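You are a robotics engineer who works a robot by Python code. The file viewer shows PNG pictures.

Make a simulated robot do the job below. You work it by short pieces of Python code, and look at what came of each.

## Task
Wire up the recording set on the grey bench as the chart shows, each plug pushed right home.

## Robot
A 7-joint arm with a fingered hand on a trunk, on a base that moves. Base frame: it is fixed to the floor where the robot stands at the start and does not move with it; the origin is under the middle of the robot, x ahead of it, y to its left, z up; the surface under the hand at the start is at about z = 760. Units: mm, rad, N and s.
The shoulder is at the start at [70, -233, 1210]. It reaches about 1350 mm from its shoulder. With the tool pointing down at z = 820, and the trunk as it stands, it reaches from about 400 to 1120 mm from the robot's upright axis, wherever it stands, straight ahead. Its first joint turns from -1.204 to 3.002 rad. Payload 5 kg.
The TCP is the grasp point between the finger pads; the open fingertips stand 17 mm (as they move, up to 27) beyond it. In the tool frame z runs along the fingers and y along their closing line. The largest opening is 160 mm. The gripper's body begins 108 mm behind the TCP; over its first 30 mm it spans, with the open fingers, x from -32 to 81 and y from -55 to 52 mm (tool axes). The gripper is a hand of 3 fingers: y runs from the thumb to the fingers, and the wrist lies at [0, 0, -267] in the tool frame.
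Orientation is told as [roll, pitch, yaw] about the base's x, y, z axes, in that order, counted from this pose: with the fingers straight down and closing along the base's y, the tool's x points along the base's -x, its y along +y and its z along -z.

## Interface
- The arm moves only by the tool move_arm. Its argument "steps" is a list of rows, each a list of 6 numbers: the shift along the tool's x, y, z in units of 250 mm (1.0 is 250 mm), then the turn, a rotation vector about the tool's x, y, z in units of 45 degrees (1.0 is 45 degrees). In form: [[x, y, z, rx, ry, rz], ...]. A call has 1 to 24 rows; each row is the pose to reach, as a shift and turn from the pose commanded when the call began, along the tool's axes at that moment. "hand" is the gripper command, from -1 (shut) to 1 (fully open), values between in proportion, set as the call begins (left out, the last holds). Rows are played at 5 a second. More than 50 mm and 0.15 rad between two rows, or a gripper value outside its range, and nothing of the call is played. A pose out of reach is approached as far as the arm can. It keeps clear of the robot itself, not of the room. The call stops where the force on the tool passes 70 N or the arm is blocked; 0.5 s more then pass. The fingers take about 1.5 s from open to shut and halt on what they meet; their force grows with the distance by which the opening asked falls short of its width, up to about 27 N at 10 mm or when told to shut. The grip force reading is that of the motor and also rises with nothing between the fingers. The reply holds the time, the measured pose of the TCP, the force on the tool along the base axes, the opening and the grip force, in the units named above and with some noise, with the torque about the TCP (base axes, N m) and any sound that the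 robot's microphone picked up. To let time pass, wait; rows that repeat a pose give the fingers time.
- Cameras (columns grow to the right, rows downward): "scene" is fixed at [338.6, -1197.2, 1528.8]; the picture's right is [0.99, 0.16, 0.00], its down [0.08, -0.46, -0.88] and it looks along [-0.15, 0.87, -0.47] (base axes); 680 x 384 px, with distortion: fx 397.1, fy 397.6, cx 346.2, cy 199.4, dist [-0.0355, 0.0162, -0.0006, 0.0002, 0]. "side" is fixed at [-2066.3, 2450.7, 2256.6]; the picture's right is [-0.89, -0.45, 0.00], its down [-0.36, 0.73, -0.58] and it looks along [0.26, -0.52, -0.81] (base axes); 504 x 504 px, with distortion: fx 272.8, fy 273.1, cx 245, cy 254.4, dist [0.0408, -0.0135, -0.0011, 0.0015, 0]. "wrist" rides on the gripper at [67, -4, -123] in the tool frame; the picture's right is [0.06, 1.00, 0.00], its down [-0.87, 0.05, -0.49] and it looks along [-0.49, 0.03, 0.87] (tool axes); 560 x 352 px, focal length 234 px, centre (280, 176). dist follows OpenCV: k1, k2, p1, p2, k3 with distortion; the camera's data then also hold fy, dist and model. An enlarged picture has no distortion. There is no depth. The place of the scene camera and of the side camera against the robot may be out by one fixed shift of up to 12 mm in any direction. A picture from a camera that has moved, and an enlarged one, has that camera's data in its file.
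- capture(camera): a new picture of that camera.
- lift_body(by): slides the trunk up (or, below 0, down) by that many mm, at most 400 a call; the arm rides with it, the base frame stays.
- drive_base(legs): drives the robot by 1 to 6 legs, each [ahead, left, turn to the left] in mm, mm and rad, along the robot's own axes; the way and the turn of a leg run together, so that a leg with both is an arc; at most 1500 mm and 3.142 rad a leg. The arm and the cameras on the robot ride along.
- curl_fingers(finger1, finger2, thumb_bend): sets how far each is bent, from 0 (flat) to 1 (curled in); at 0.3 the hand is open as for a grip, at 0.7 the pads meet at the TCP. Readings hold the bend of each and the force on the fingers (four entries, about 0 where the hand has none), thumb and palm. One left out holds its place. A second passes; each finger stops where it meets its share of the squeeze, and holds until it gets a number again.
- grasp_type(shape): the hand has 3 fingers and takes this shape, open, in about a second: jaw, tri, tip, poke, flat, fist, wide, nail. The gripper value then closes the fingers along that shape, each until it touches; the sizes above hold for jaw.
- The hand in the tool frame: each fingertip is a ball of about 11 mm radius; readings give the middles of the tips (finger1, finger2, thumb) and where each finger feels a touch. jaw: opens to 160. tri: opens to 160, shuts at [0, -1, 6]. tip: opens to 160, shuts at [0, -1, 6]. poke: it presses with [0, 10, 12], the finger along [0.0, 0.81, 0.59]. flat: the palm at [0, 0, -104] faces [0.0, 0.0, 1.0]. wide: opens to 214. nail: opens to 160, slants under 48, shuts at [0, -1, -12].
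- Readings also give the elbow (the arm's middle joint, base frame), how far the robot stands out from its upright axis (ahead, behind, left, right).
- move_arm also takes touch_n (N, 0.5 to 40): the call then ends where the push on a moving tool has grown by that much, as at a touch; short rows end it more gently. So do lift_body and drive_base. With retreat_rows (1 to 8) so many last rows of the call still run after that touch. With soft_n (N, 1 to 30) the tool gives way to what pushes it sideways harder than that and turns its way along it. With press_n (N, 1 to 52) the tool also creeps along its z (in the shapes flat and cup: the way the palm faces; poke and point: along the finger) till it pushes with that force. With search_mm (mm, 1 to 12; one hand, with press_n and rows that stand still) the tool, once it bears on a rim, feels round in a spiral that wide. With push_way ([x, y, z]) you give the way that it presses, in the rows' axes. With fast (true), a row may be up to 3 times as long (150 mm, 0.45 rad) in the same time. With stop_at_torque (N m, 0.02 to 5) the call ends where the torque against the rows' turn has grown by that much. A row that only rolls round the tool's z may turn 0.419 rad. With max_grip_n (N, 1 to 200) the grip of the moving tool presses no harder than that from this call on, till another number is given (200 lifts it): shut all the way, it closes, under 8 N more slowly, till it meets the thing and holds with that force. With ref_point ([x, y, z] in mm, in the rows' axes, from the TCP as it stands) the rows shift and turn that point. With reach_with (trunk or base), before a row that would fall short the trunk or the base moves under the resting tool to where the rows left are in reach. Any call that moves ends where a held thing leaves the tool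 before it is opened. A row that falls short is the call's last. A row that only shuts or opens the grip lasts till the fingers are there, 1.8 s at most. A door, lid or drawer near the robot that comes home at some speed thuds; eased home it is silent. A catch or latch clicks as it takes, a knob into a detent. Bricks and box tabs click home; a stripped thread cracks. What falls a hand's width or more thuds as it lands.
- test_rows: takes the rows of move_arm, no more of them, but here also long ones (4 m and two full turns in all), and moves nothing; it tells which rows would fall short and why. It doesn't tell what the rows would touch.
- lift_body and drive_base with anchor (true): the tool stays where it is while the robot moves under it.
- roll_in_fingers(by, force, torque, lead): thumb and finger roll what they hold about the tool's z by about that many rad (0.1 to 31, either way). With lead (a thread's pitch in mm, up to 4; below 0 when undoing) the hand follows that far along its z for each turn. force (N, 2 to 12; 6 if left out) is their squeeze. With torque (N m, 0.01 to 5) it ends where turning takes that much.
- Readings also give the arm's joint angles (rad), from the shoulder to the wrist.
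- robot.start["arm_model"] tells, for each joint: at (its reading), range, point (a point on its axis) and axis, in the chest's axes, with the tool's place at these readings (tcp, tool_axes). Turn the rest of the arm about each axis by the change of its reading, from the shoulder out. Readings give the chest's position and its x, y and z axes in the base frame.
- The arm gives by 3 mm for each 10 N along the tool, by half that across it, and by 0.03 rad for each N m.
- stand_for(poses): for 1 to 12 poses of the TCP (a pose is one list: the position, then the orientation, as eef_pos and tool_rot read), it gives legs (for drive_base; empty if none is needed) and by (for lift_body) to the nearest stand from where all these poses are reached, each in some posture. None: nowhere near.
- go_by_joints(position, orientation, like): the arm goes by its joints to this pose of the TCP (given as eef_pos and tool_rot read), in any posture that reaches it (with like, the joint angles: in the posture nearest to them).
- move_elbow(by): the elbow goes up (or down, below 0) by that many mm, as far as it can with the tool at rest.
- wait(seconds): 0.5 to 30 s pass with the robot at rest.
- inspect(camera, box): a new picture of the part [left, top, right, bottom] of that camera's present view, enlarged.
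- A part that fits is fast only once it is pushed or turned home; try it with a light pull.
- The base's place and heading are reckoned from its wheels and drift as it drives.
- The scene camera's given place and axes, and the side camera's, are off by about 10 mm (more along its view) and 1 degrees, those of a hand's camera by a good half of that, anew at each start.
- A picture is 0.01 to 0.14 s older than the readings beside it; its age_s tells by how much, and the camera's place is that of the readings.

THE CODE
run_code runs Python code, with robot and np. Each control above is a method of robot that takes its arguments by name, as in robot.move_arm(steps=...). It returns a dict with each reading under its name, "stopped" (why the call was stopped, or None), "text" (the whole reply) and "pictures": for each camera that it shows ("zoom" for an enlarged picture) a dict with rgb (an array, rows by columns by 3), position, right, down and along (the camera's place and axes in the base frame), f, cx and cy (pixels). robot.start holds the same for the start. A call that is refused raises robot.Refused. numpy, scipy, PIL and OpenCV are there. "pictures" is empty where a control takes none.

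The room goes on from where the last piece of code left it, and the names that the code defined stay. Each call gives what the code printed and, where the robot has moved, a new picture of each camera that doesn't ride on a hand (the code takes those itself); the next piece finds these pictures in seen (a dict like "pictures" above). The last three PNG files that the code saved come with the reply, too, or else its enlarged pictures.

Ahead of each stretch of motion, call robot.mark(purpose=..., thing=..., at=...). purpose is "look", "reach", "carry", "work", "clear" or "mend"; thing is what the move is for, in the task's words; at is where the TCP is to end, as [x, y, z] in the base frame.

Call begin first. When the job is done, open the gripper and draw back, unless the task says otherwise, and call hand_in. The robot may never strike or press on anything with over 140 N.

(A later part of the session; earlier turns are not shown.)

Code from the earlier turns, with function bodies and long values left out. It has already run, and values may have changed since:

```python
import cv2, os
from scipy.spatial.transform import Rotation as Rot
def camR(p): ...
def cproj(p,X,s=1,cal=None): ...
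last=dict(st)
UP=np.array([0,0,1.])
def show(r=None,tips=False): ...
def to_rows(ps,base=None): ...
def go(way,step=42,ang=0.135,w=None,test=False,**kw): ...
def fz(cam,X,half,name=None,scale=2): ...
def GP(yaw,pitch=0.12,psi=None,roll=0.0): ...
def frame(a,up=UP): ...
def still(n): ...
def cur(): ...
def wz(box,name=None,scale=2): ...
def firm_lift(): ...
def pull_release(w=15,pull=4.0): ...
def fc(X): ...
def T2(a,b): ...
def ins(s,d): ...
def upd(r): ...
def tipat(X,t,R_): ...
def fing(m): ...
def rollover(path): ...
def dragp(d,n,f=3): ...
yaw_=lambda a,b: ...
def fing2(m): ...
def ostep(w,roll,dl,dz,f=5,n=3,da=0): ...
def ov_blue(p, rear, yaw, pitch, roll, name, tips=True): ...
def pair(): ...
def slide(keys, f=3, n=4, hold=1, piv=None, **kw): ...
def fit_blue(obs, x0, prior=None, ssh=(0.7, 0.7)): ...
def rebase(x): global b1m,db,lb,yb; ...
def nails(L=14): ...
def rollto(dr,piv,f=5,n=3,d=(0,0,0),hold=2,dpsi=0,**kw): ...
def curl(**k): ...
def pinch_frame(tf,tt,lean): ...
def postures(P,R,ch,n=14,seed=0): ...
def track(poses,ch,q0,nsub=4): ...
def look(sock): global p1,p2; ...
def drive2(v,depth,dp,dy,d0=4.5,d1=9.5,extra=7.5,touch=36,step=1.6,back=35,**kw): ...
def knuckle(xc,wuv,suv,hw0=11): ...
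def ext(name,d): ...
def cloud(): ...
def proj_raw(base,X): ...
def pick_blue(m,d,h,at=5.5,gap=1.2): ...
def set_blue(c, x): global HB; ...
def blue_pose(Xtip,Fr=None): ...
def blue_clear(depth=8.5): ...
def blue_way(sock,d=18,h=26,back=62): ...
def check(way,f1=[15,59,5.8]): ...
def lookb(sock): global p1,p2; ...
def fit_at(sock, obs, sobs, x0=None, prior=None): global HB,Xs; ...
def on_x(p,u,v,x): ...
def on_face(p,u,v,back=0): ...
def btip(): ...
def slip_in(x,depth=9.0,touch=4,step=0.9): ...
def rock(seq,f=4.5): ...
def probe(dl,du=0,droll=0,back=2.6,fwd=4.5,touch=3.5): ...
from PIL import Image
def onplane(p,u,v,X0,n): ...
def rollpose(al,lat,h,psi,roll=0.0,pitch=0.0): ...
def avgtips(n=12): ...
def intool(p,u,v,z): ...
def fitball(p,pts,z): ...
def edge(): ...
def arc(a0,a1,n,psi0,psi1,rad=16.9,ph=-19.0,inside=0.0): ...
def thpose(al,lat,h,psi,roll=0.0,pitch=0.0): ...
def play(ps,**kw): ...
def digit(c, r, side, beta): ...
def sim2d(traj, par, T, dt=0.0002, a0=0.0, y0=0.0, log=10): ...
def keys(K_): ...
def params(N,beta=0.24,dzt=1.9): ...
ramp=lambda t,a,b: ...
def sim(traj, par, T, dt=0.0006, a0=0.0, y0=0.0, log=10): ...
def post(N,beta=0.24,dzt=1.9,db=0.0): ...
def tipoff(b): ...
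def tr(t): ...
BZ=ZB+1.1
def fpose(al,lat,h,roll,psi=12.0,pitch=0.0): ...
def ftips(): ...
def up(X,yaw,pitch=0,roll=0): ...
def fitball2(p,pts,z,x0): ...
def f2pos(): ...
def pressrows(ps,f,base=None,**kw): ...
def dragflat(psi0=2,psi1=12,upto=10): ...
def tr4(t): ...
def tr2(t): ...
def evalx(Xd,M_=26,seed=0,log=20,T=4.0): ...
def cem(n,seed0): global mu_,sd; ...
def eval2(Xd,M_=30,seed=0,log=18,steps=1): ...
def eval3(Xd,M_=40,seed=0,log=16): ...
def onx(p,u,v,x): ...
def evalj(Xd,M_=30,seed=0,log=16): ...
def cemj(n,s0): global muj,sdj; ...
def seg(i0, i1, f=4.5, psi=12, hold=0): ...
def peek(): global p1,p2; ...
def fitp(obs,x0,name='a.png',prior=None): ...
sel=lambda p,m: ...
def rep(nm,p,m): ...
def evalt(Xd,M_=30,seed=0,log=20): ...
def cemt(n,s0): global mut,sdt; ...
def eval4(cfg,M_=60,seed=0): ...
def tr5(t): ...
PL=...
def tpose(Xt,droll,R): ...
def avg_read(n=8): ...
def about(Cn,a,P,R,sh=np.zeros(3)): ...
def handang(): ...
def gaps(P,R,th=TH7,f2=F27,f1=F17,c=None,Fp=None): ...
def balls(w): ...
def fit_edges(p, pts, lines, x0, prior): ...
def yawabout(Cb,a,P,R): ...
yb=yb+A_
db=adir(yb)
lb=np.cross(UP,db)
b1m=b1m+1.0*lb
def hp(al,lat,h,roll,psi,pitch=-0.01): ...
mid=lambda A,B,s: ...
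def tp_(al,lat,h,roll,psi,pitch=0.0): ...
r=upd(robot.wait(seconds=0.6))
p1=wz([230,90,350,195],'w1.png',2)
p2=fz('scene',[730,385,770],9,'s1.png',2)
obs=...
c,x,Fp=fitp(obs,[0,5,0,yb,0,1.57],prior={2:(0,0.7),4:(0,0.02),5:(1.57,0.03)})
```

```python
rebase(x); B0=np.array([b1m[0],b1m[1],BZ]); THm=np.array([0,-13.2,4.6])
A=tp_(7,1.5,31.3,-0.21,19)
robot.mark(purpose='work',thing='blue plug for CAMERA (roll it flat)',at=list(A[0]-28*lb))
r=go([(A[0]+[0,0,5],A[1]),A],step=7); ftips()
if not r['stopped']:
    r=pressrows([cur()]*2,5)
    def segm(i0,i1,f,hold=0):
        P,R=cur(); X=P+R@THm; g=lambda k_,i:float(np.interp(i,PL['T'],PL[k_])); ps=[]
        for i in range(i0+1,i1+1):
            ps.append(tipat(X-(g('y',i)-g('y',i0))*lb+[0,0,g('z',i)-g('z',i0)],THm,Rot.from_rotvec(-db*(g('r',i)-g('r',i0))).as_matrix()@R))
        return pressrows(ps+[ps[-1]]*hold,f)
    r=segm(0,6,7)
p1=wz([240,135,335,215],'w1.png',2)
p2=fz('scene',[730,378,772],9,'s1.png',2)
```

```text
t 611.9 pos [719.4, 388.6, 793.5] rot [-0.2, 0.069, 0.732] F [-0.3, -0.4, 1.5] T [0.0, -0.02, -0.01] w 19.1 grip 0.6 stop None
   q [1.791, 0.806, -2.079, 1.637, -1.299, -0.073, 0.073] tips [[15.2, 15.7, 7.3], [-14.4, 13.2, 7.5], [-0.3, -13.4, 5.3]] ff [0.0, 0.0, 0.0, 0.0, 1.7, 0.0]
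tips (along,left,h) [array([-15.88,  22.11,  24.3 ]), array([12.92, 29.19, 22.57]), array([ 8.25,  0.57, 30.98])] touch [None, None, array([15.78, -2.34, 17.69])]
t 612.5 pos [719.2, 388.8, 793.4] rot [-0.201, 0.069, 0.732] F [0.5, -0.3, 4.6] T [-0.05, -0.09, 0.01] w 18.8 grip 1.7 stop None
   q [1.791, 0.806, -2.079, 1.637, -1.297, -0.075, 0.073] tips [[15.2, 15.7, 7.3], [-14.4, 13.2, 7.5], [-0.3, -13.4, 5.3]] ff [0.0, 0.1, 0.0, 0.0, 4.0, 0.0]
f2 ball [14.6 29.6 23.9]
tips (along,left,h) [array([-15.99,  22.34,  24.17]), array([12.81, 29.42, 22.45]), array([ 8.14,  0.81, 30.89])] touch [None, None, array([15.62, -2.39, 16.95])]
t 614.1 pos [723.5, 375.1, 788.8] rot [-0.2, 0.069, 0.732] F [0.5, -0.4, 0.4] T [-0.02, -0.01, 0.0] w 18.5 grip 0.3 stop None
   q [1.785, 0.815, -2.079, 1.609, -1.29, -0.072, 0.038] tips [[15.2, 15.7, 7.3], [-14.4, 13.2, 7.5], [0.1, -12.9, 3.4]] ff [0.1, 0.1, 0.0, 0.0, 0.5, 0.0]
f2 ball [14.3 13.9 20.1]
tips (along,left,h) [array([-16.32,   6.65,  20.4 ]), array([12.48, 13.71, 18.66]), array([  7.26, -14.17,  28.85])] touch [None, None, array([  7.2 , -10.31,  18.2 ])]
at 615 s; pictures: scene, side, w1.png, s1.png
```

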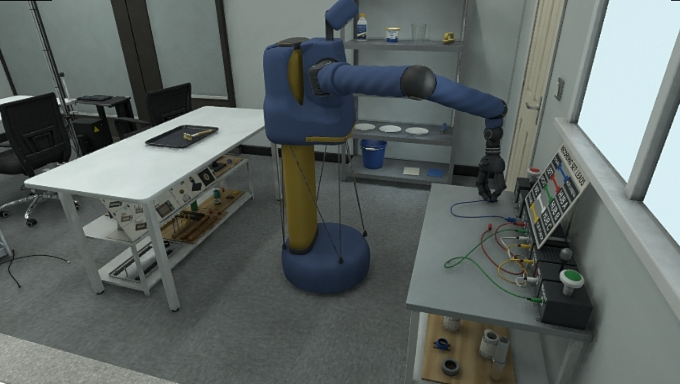

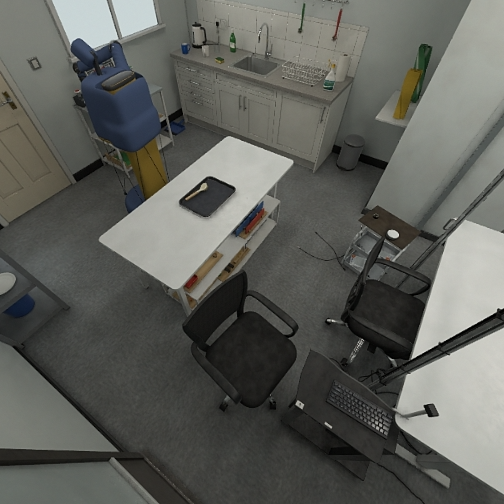

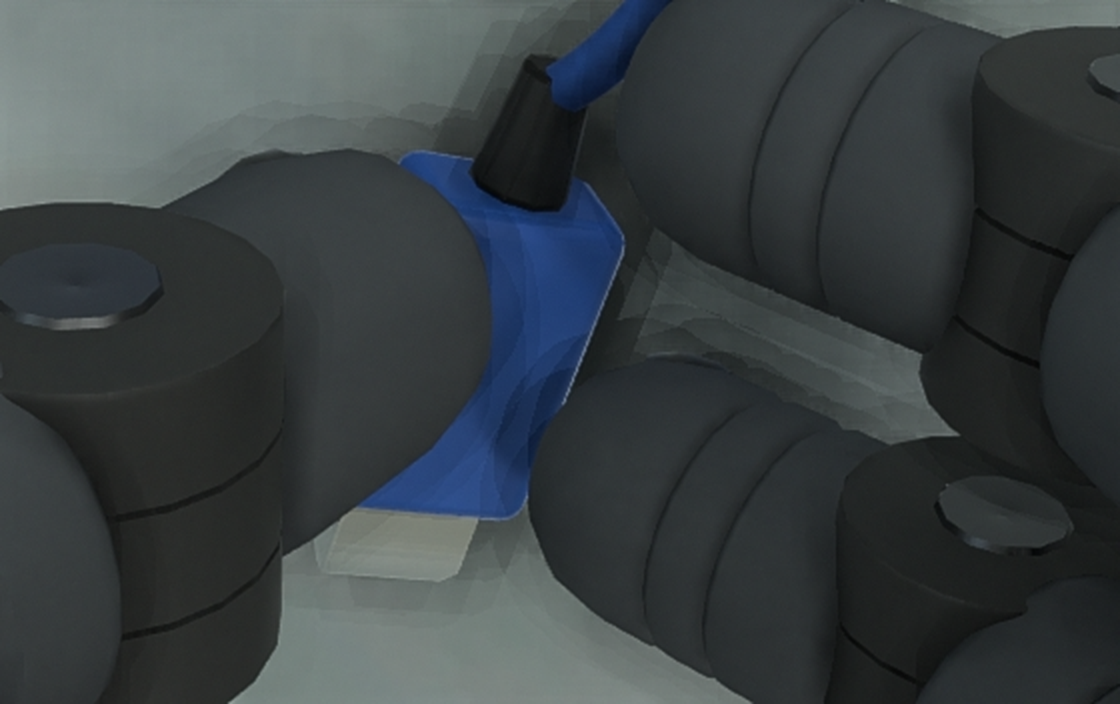

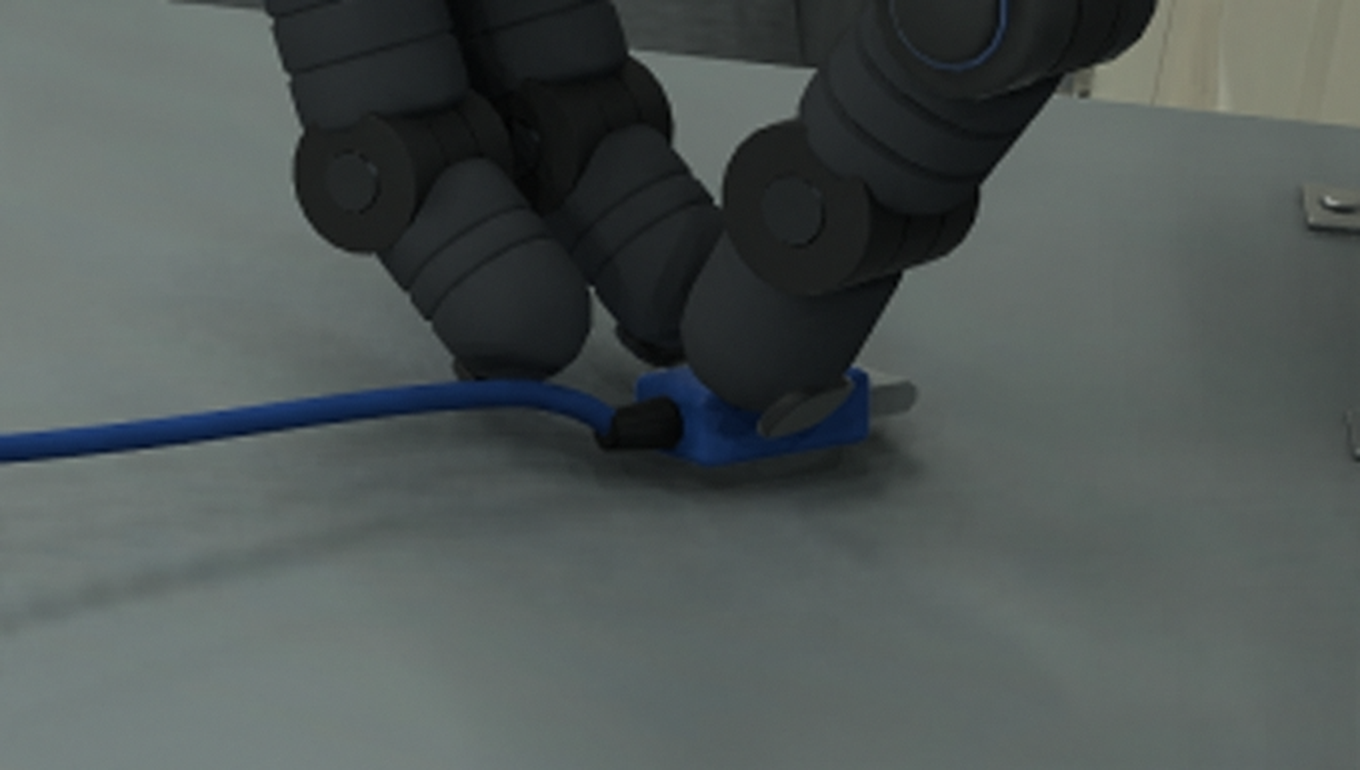

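```python
# plug frame for the right-hand roll: roll 0 = flat with the kink up
obs=[(p1,520,522,(27.5,8,5)),(p1,629,238,(0,8,5)),(p1,404,148,(0,-8,-5)),(p1,585,178,(0,8,-5)),(p1,454,582,(36.5,6.5,2.25)),(p1,325,574,(36.5,-6.5,2.25)),(p1,556,78,(-9.7,0,0)),
     (p2,869,442,(27.5,-8,-5)),(p2,868,370,(27.5,-8,5)),(p2,705,467,(0,-8,-5)),(p2,918,393,(36.5,-6.5,0)),(p2,600,436,(-9.7,0,0))]
cpl,x,Fpl=fitp(obs,[0,-3,0,yb,0,-0.5],prior={})
ov_blue(p2,cpl+camR(p2)@np.array([x[6],x[7],0]),x[3],x[4],x[5],'b.png',tips=False)
P,R=cur()
for nm,t in zip(('f1','f2','th'),last['fingertips']): print(nm,(Fpl.T@(P+R@np.array(t)-cpl)).round(1))
for q in [(8,8,5),(8,-8,5),(8,-8,-5),(8,8,-5)]: print(q,(frame(db).T@(cpl+Fpl@np.array(q,float)-B0)).round(1))
```

```text
rear [ 3.13 -6.27 -2.36] yaw,pitch,roll [ 27.63   1.14 -26.24] shift [-1.59  1.07] res [-0.92 -0.35 -0.43  0.6   0.8  -0.3   1.05  0.52  0.77 -0.28 -1.43 -1.61  0.19  0.93  0.53 -1.   -1.72 -0.61  0.71 -0.51 -1.66  0.55  2.36  1.05 -0.32  0.21
 -0.18  0.53]
(0, 8, 5) [2.4 3.1 6.5] (0, -8, 5) [  3.7 -11.2  13.6] (0, -8, -5) [  3.8 -15.6   4.6] (27.5, -8, -5) [ 31.2 -13.6   4. ] (27.5, 8, -5) [30.   0.7 -3. ] 
in the plug frame: f2 [12.4 10.7 21.9] thumb [  4.4 -18.5  15.5]
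f1 [-18.7   6.5  19.3]
f2 [10.6 11.3 20.5]
th [  3.1 -17.7  17.3]
(8, 8, 5) [10.4  3.7  6.3]
(8, -8, 5) [ 11.6 -10.6  13.4]
(8, -8, -5) [ 11.8 -15.    4.4]
(8, 8, -5) [10.6 -0.7 -2.6]
at 615 s; pictures: a.png, b.png
```

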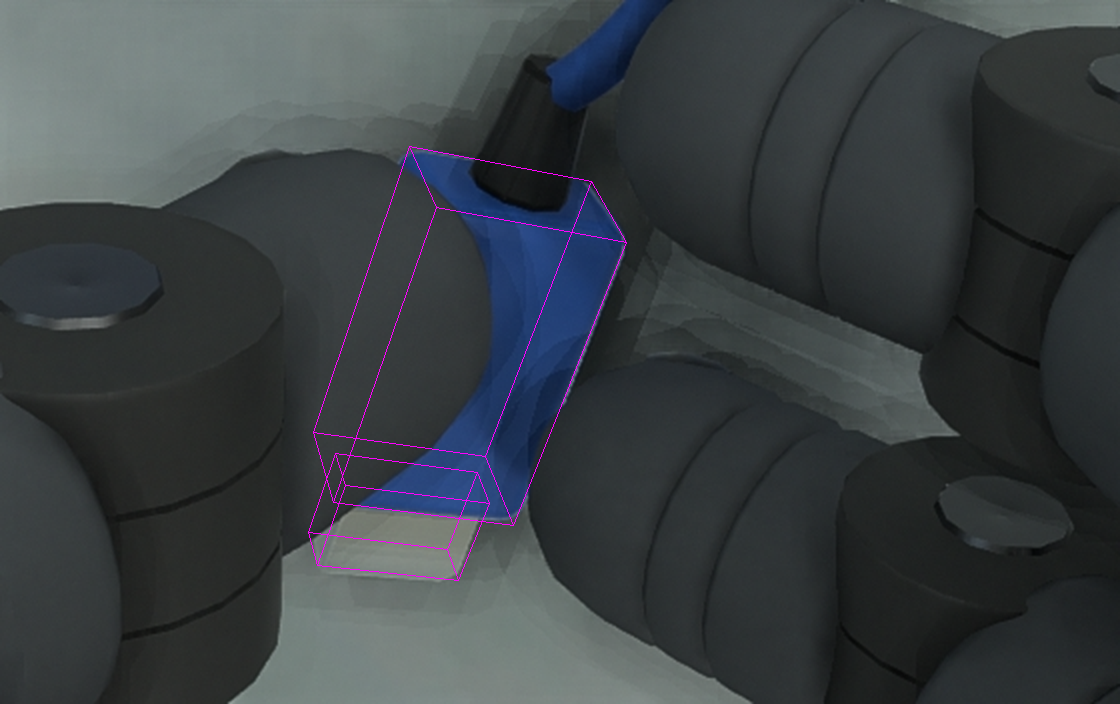

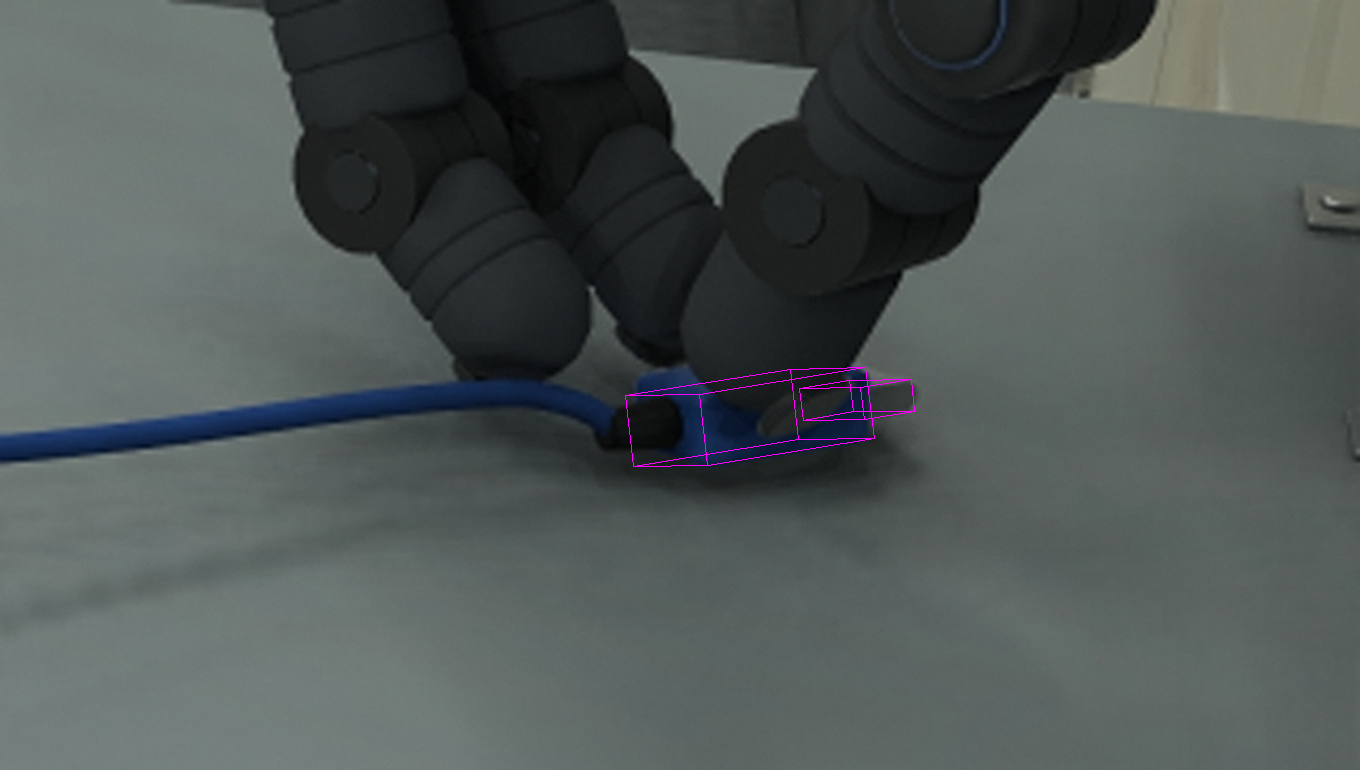

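```python
P,R=cur(); X=P+R@np.array([0,-12.9,3.8]); ct=R.T@(X+3.0*lb-12*UP-P); C=P+R@ct
ps=[tipat(C-UP*6.0*i/6,ct,Rot.from_rotvec(db*0.13*i/6).as_matrix()@R) for i in range(1,7)]
r=upd(robot.move_arm(steps=to_rows(ps))); show(); ftips()
p1=wz([240,135,335,215],'w1.png',2)
p2=fz('scene',[730,378,772],9,'s1.png',2)
```

```text
t 616.4 pos [725.7, 372.0, 785.1] rot [-0.081, 0.023, 0.739] F [-0.8, -0.1, 2.6] T [-0.03, 0.01, -0.03] w 18.7 grip 1.2 stop None
   q [1.763, 0.846, -2.047, 1.552, -1.26, 0.045, -0.044] tips [[15.2, 15.7, 7.3], [-14.4, 13.2, 7.5], [0.4, -14.5, 4.1]] ff [0.1, 0.0, 0.0, 0.0, 2.6, 0.0]
tips (along,left,h) [array([-15.75,   5.64,  16.96]), array([13.05, 12.89, 16.32]), array([  8.07, -17.73,  22.27])] touch [None, None, array([  8.43, -13.39,  10.77])]
at 616 s; pictures: scene, side, w1.png, s1.png
```

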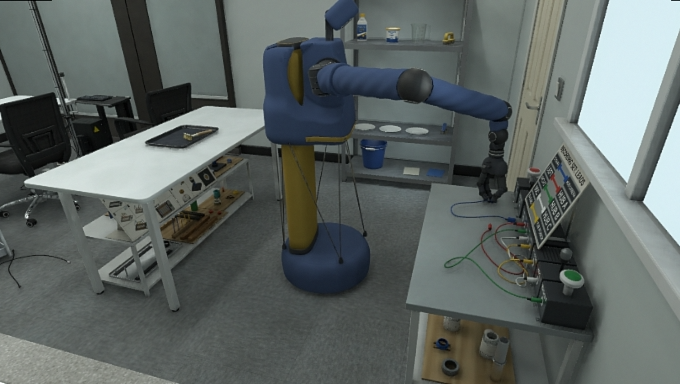

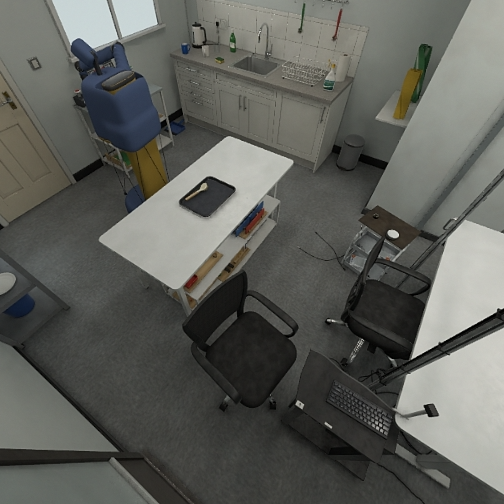

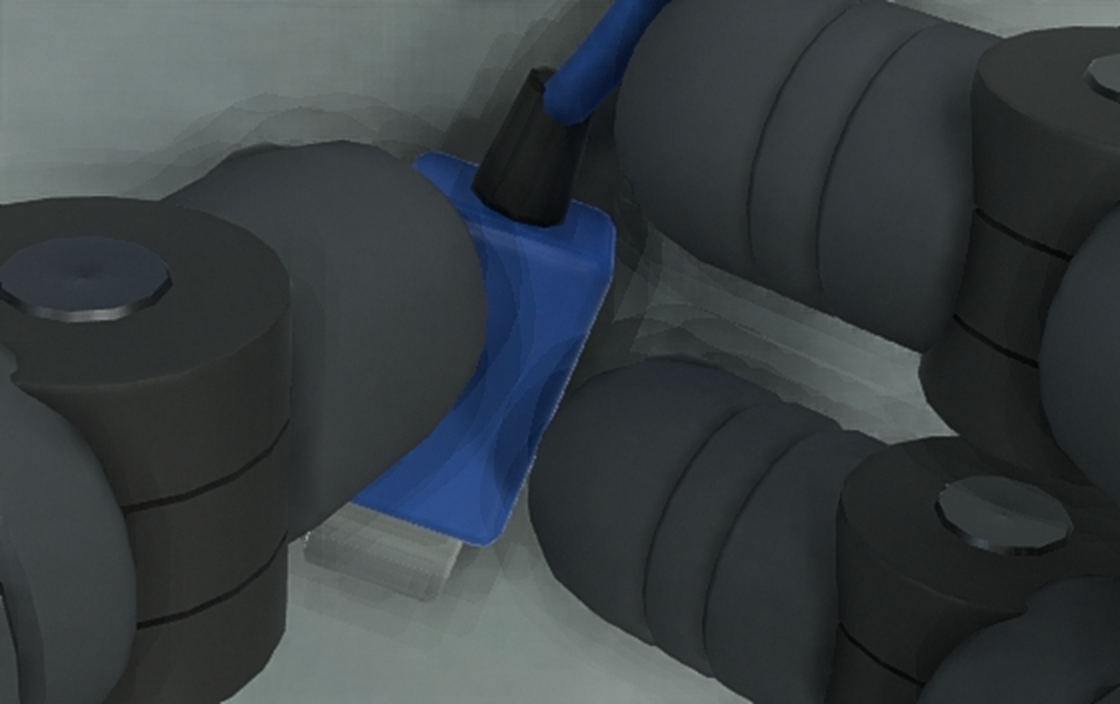

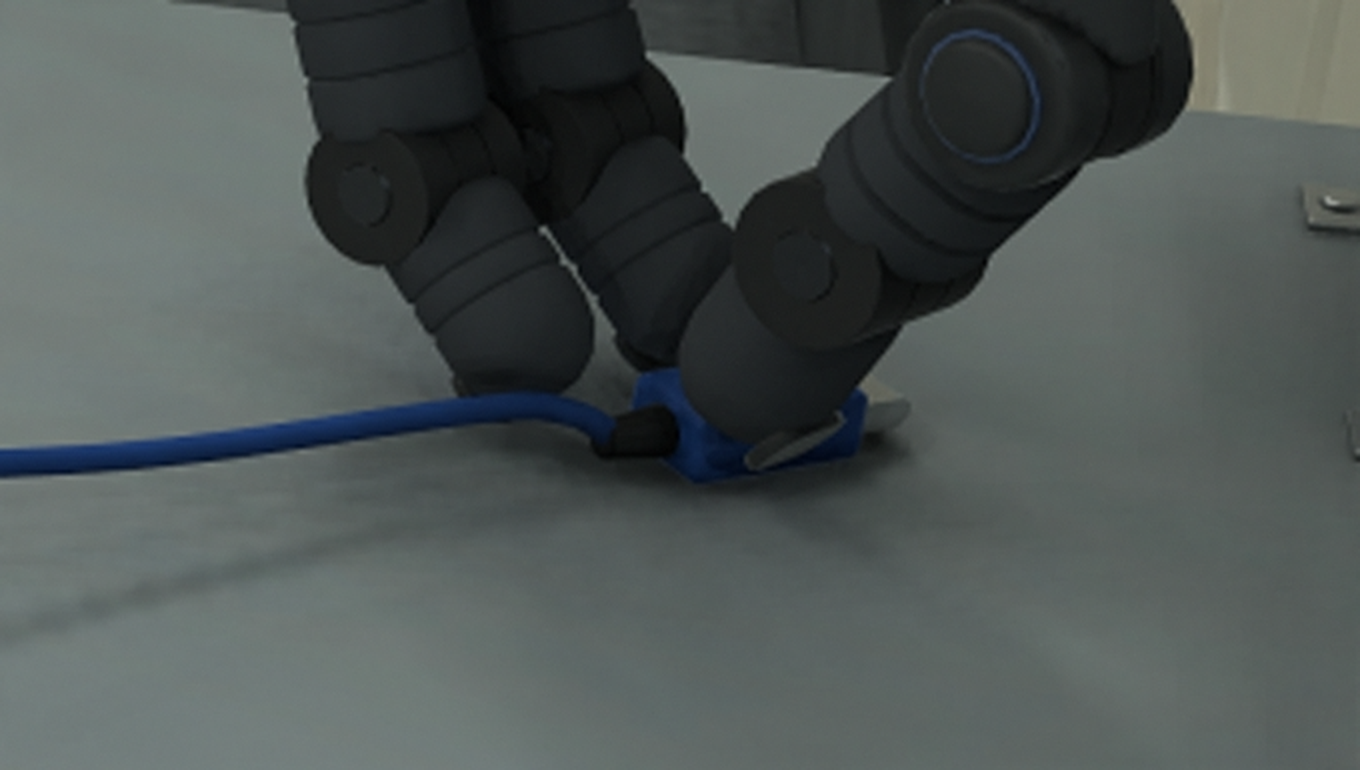

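```python
p0=p1; s0=p2
P,R=cur()
r=upd(robot.move_arm(steps=to_rows([(P+[0,0,h],R) for h in (1.2,2.4,3.2)]))); show(); ftips()
p1=wz([240,135,335,215],'w1.png',2)
p2=fz('scene',[730,378,772],9,'s1.png',2)
q=fz('scene',[680,330,770],45,'s2.png',1)
```

```text
t 617.4 pos [724.6, 372.5, 787.2] rot [-0.081, 0.023, 0.739] F [0.3, 0.1, -0.9] T [0.0, -0.02, -0.01] w 19.5 grip 0.4 stop None
   q [1.766, 0.848, -2.046, 1.553, -1.262, 0.047, -0.045] tips [[15.2, 15.7, 7.3], [-14.4, 13.2, 7.5], [-1.2, -15.1, 5.3]] ff [0.0, 0.0, 0.1, 0.1, 0.2, 0.1]
tips (along,left,h) [array([-16.4 ,   5.36,  19.21]), array([12.39, 12.62, 18.54]), array([  9.13, -18.15,  23.3 ])] touch []
at 617 s; pictures: scene, side, w1.png, s1.png, s2.png
```

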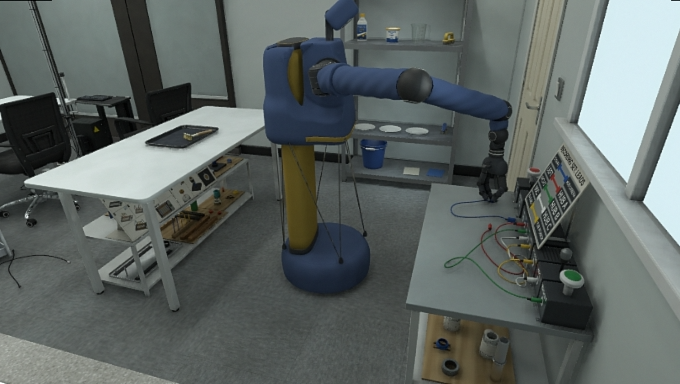

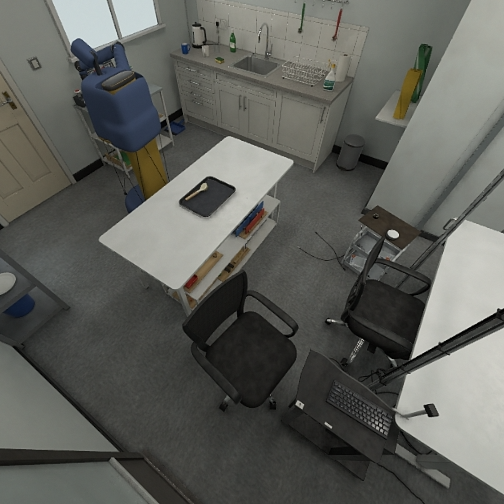

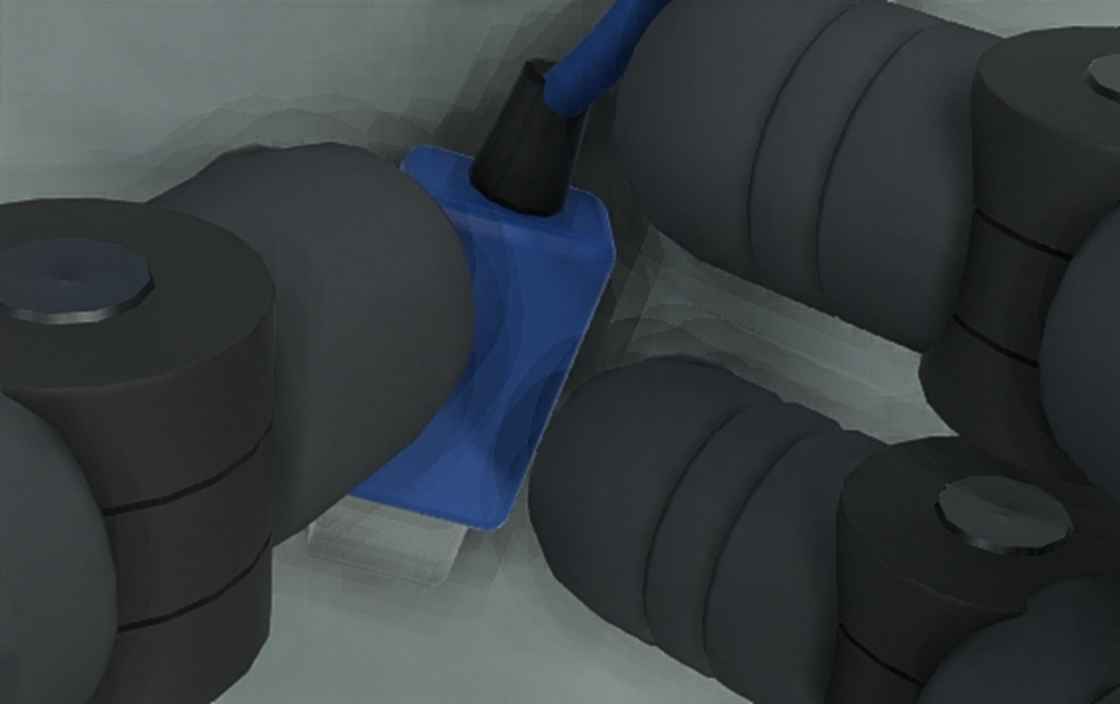

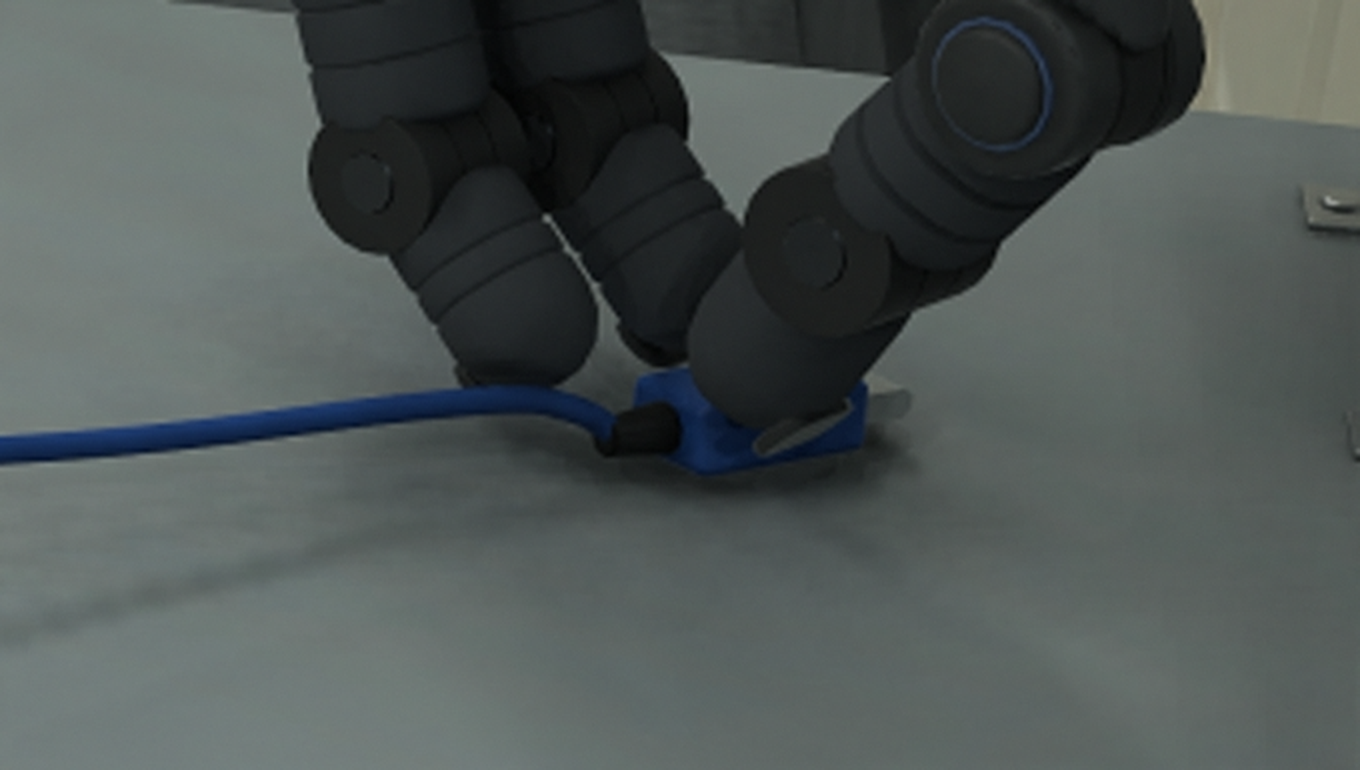

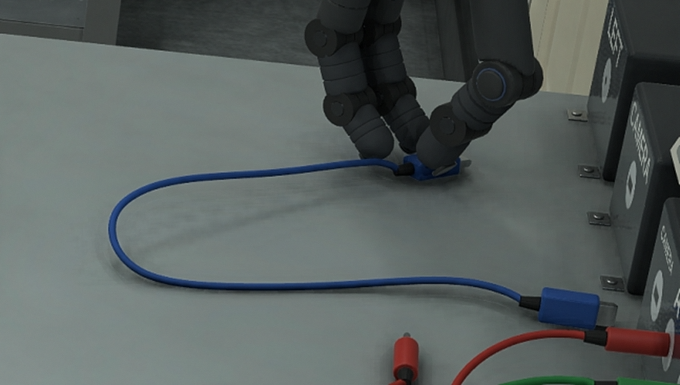

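```python
P,R=cur(); robot.mark(purpose='mend',thing='blue plug for CAMERA (take the nail shape)',at=list(P+10*lb+[0,0,10]))
way=[(P+[0,0,7]+1*lb,R),(P+[0,0,15]+7*lb,R),(P+[0,0,19]+12*lb,R)]
r=go(way,step=5)
if r['stopped']: r=go(way[-1:],step=5)
r=upd(robot.move_arm(steps=still(6),hand=12/80-1)); show(); ftips(); print(r['shape'],r['bend'])
p1=wz([230,90,350,215],'w1.png',2)
p2=fz('scene',[730,385,780],11,'s1.png',2)
```

```text
t 618.9 pos [720.2, 384.1, 805.7] rot [-0.081, 0.023, 0.739] F [0.0, 1.2, 0.5] T [-0.02, 0.0, 0.01] w 19.3 grip 0.1 stop None
   q [1.785, 0.848, -2.03, 1.585, -1.292, 0.049, -0.019] tips [[15.2, 15.7, 7.3], [-14.4, 13.2, 7.5], [-0.1, -14.1, 4.5]] ff [0.0, 0.0, 0.1, 0.0, 0.0, 0.1]
t 621.4 pos [720.2, 384.0, 805.7] rot [-0.08, 0.024, 0.739] F [-0.4, -0.2, 1.0] T [0.01, 0.02, 0.01] w 11.8 grip 0.0 stop None
   q [1.785, 0.848, -2.03, 1.585, -1.292, 0.051, -0.019] tips [[15.0, 15.9, -11.6], [-14.8, 15.9, -12.3], [0.4, -17.8, -13.0]] ff [0.0, 0.0, 0.0, 0.0, 0.0, 0.0]
tips (along,left,h) [array([-15.73,  20.65,  57.  ]), array([12.43, 30.42, 57.02]), array([ 9.07, -6.21, 60.79])] touch []
nail [0.72, 0.72, 0.58]
at 621 s; pictures: scene, side, w1.png, s1.png
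```

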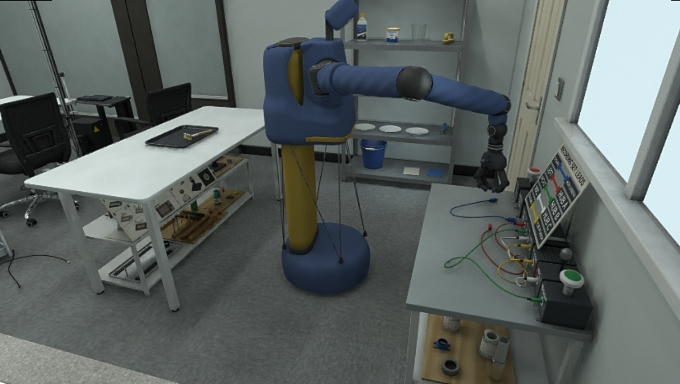

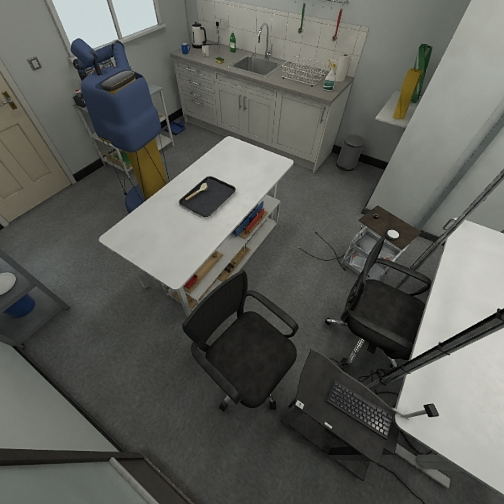

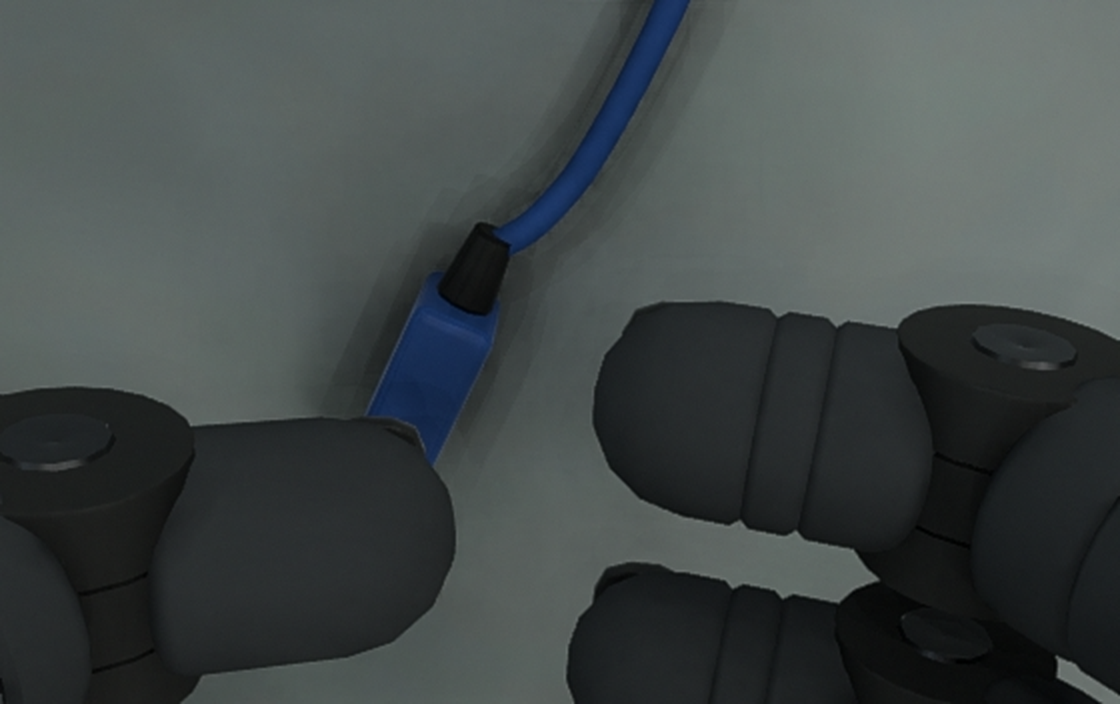

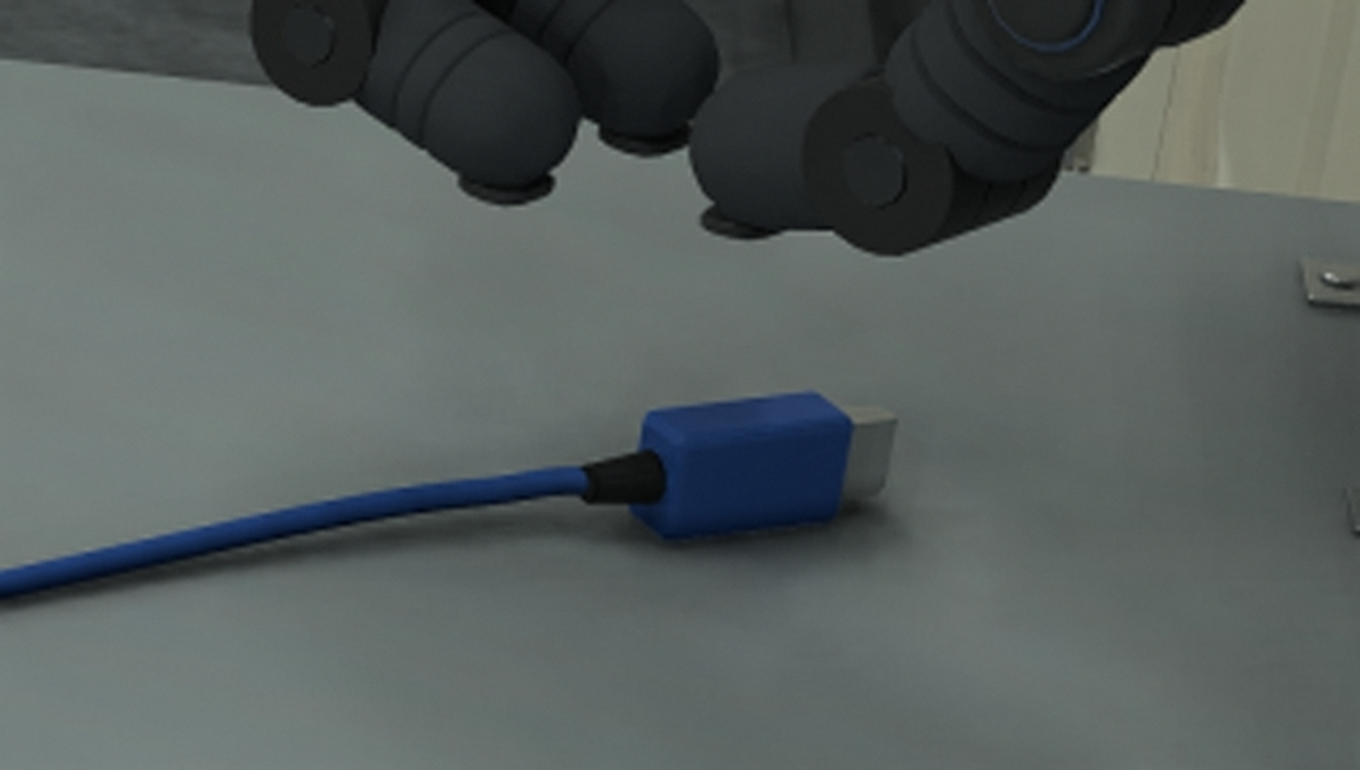

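```python
obs=[(p2,667,542,(0,-8,5)),(p2,838,521,(27.5,-8,5)),(p2,855,420,(27.5,8,5)),(p2,815,389,(27.5,8,-5)),(p2,645,411,(0,8,-5)),(p2,584,484,(-9.7,0,0)),(p2,898,415,(36.5,6.5,1.5)),
     (p1,497,342,(0,8,-5)),(p1,432,270,(0,-8,5)),(p1,413,314,(0,8,5)),(p1,496,237,(-9.7,0,0))]
c,x,Fp=fitp(obs,[3,0,0,yb,0,1.57],prior={2:(0,0.7),4:(0,0.02),5:(1.57,0.03)})
ov_blue(p2,c+camR(p2)@np.array([x[6],x[7],0]),x[3],x[4],x[5],'b.png',tips=False)
# the thumb nail's rim, checked against both pictures
P,R=cur()
for name,p,sh in (('a.png',p1,0),('b.png',p2,camR(p2)@np.array([x[6],x[7],0]))):
    im=np.array(Image.open(name)).copy()
    for cx,cy,cz,rx,ry in [(0,-14.8,-2.5,7,7),(15,15,-2.3,6.5,7),(-15,15,-2.3,6.5,7)]:
        pts=np.array([cproj(p,P+sh+R@np.array([cx+rx*np.cos(t),cy+ry*np.sin(t),cz]),2) for t in np.linspace(0,6.283,40)]); cv2.polylines(im,[pts.round().astype(np.int32)],True,(255,255,0),1)
    Image.fromarray(im).save(name)
```

```text
rear [ 3.37 -1.41 -0.22] yaw,pitch,roll [21.81  0.14 89.17] shift [-1.33  1.  ] res [-1.38  0.26 -0.12  0.32  0.39 -0.01  0.37  0.22 -1.16 -0.28  1.68 -0.08 -0.09 -0.83 -1.3   0.28  0.41 -0.3   1.61 -0.8  -1.13  0.82 -0.27  0.2   0.33  0.41
 -0.31  0.12 -0.45]
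(0, 8, 5) [ 3.3 -6.3 15.8] (0, -8, 5) [ 3.2 -6.5 -0.2] (0, -8, -5) [ 3.5  3.5 -0.4] (27.5, -8, -5) [31.   2.8 -0.5] (27.5, 8, -5) [31.   3.  15.5] 
in the plug frame: f2 [ 10.7  31.8 -27.4] thumb [ 5.9 34.9  3.1]
at 621 s; pictures: a.png, b.png
```

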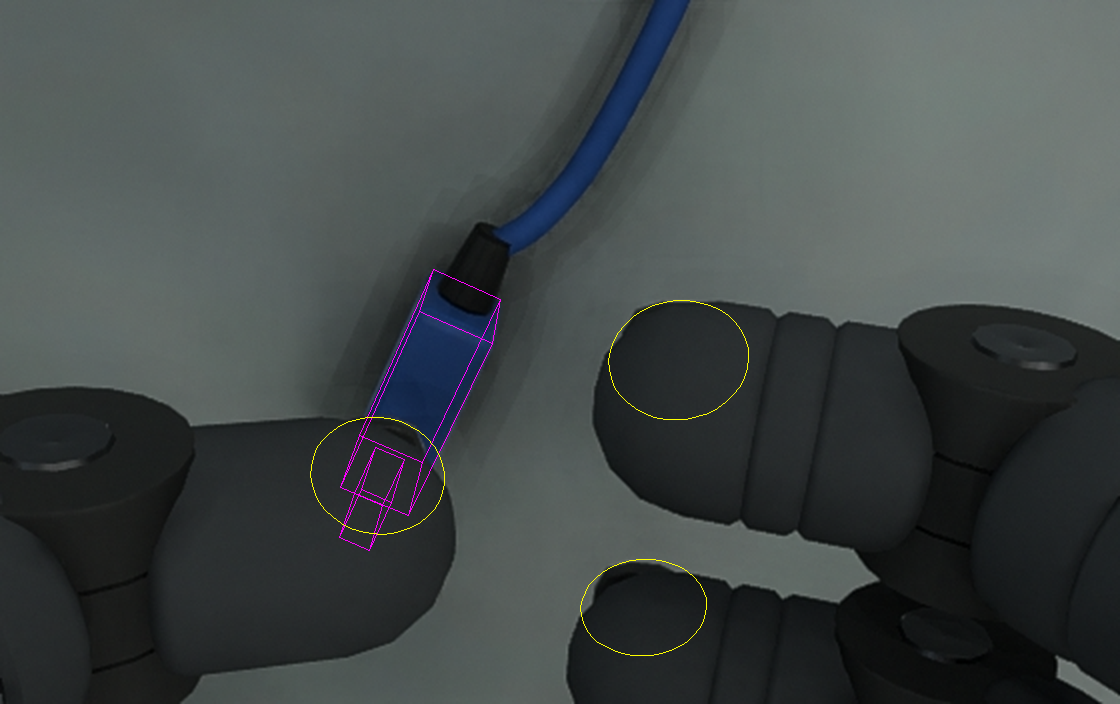

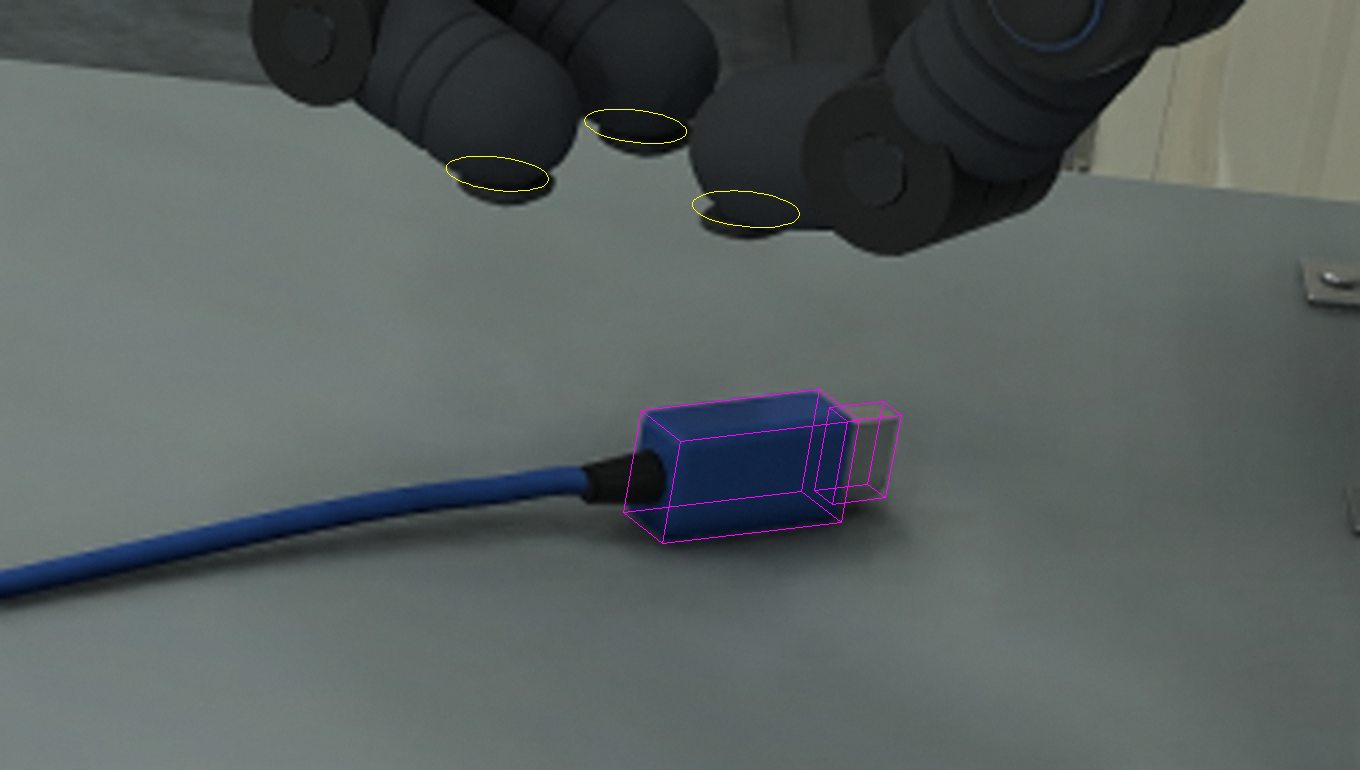

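```python
rebase(x); B0=np.array([b1m[0],b1m[1],BZ]); NT=np.array([0,-8.3,-1.2])
def np_(al,lat,h,roll,psi,pitch=0.0): return tipat(B0+al*db+lat*lb+h*UP,NT,GP(yb,pitch,psi=np.radians(psi),roll=roll))
def ntpos():
    P,R=cur(); v=frame(db).T@(P+R@(np.array(last['fingertips'][2])+[0,9.5,11.8])-B0); print('thumb nail tip',v.round(1)); return v
A=np_(7,1.2,17.0,-0.2,20)
robot.mark(purpose='reach',thing='blue plug for CAMERA (topple it into the grip)',at=list(A[0]-8*lb-14*UP))
r=go([(A[0]+[0,0,7],A[1]),A],step=9); ntpos()
if not r['stopped']:
    r=pressrows([cur()]*2,5); ntpos()
p1=wz([230,120,350,230],'w1.png',2)
p2=fz('scene',[730,382,772],9,'s1.png',2)
```

```text
t 622.6 pos [726.1, 383.0, 774.3] rot [-0.186, 0.075, 0.72] F [-0.5, 0.7, 2.2] T [-0.01, 0.0, 0.02] w 12.3 grip 0.1 stop None
   q [1.756, 0.796, -2.077, 1.588, -1.283, -0.065, 0.051] tips [[15.0, 15.9, -11.6], [-14.8, 15.9, -12.3], [-0.2, -17.8, -13.8]] ff [0.0, 0.0, 0.0, 0.0, 1.9, 0.0]
thumb nail tip [ 7.6 -0.3 17.6]
t 623.4 pos [725.8, 383.0, 774.0] rot [-0.186, 0.075, 0.72] F [0.7, -1.0, 5.1] T [-0.02, -0.05, -0.01] w 12.3 grip 0.0 stop None
   q [1.756, 0.796, -2.077, 1.588, -1.281, -0.066, 0.051] tips [[15.0, 15.9, -11.6], [-14.8, 15.9, -12.3], [-0.2, -17.8, -13.8]] ff [0.1, 0.0, 0.1, 0.0, 5.2, 0.0]
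f2 ball [15.2 22.6  4.4]
tips (along,left,h) [array([-15.07,  18.96,  23.38]), array([12.96, 28.99, 21.83]), array([10.7 , -6.63, 30.62])] touch [None, None, array([13.96,  1.52, 18.22])]
thumb nail tip [ 7.4 -0.2 17.3]
at 623 s; pictures: scene, side, w1.png, s1.png
```

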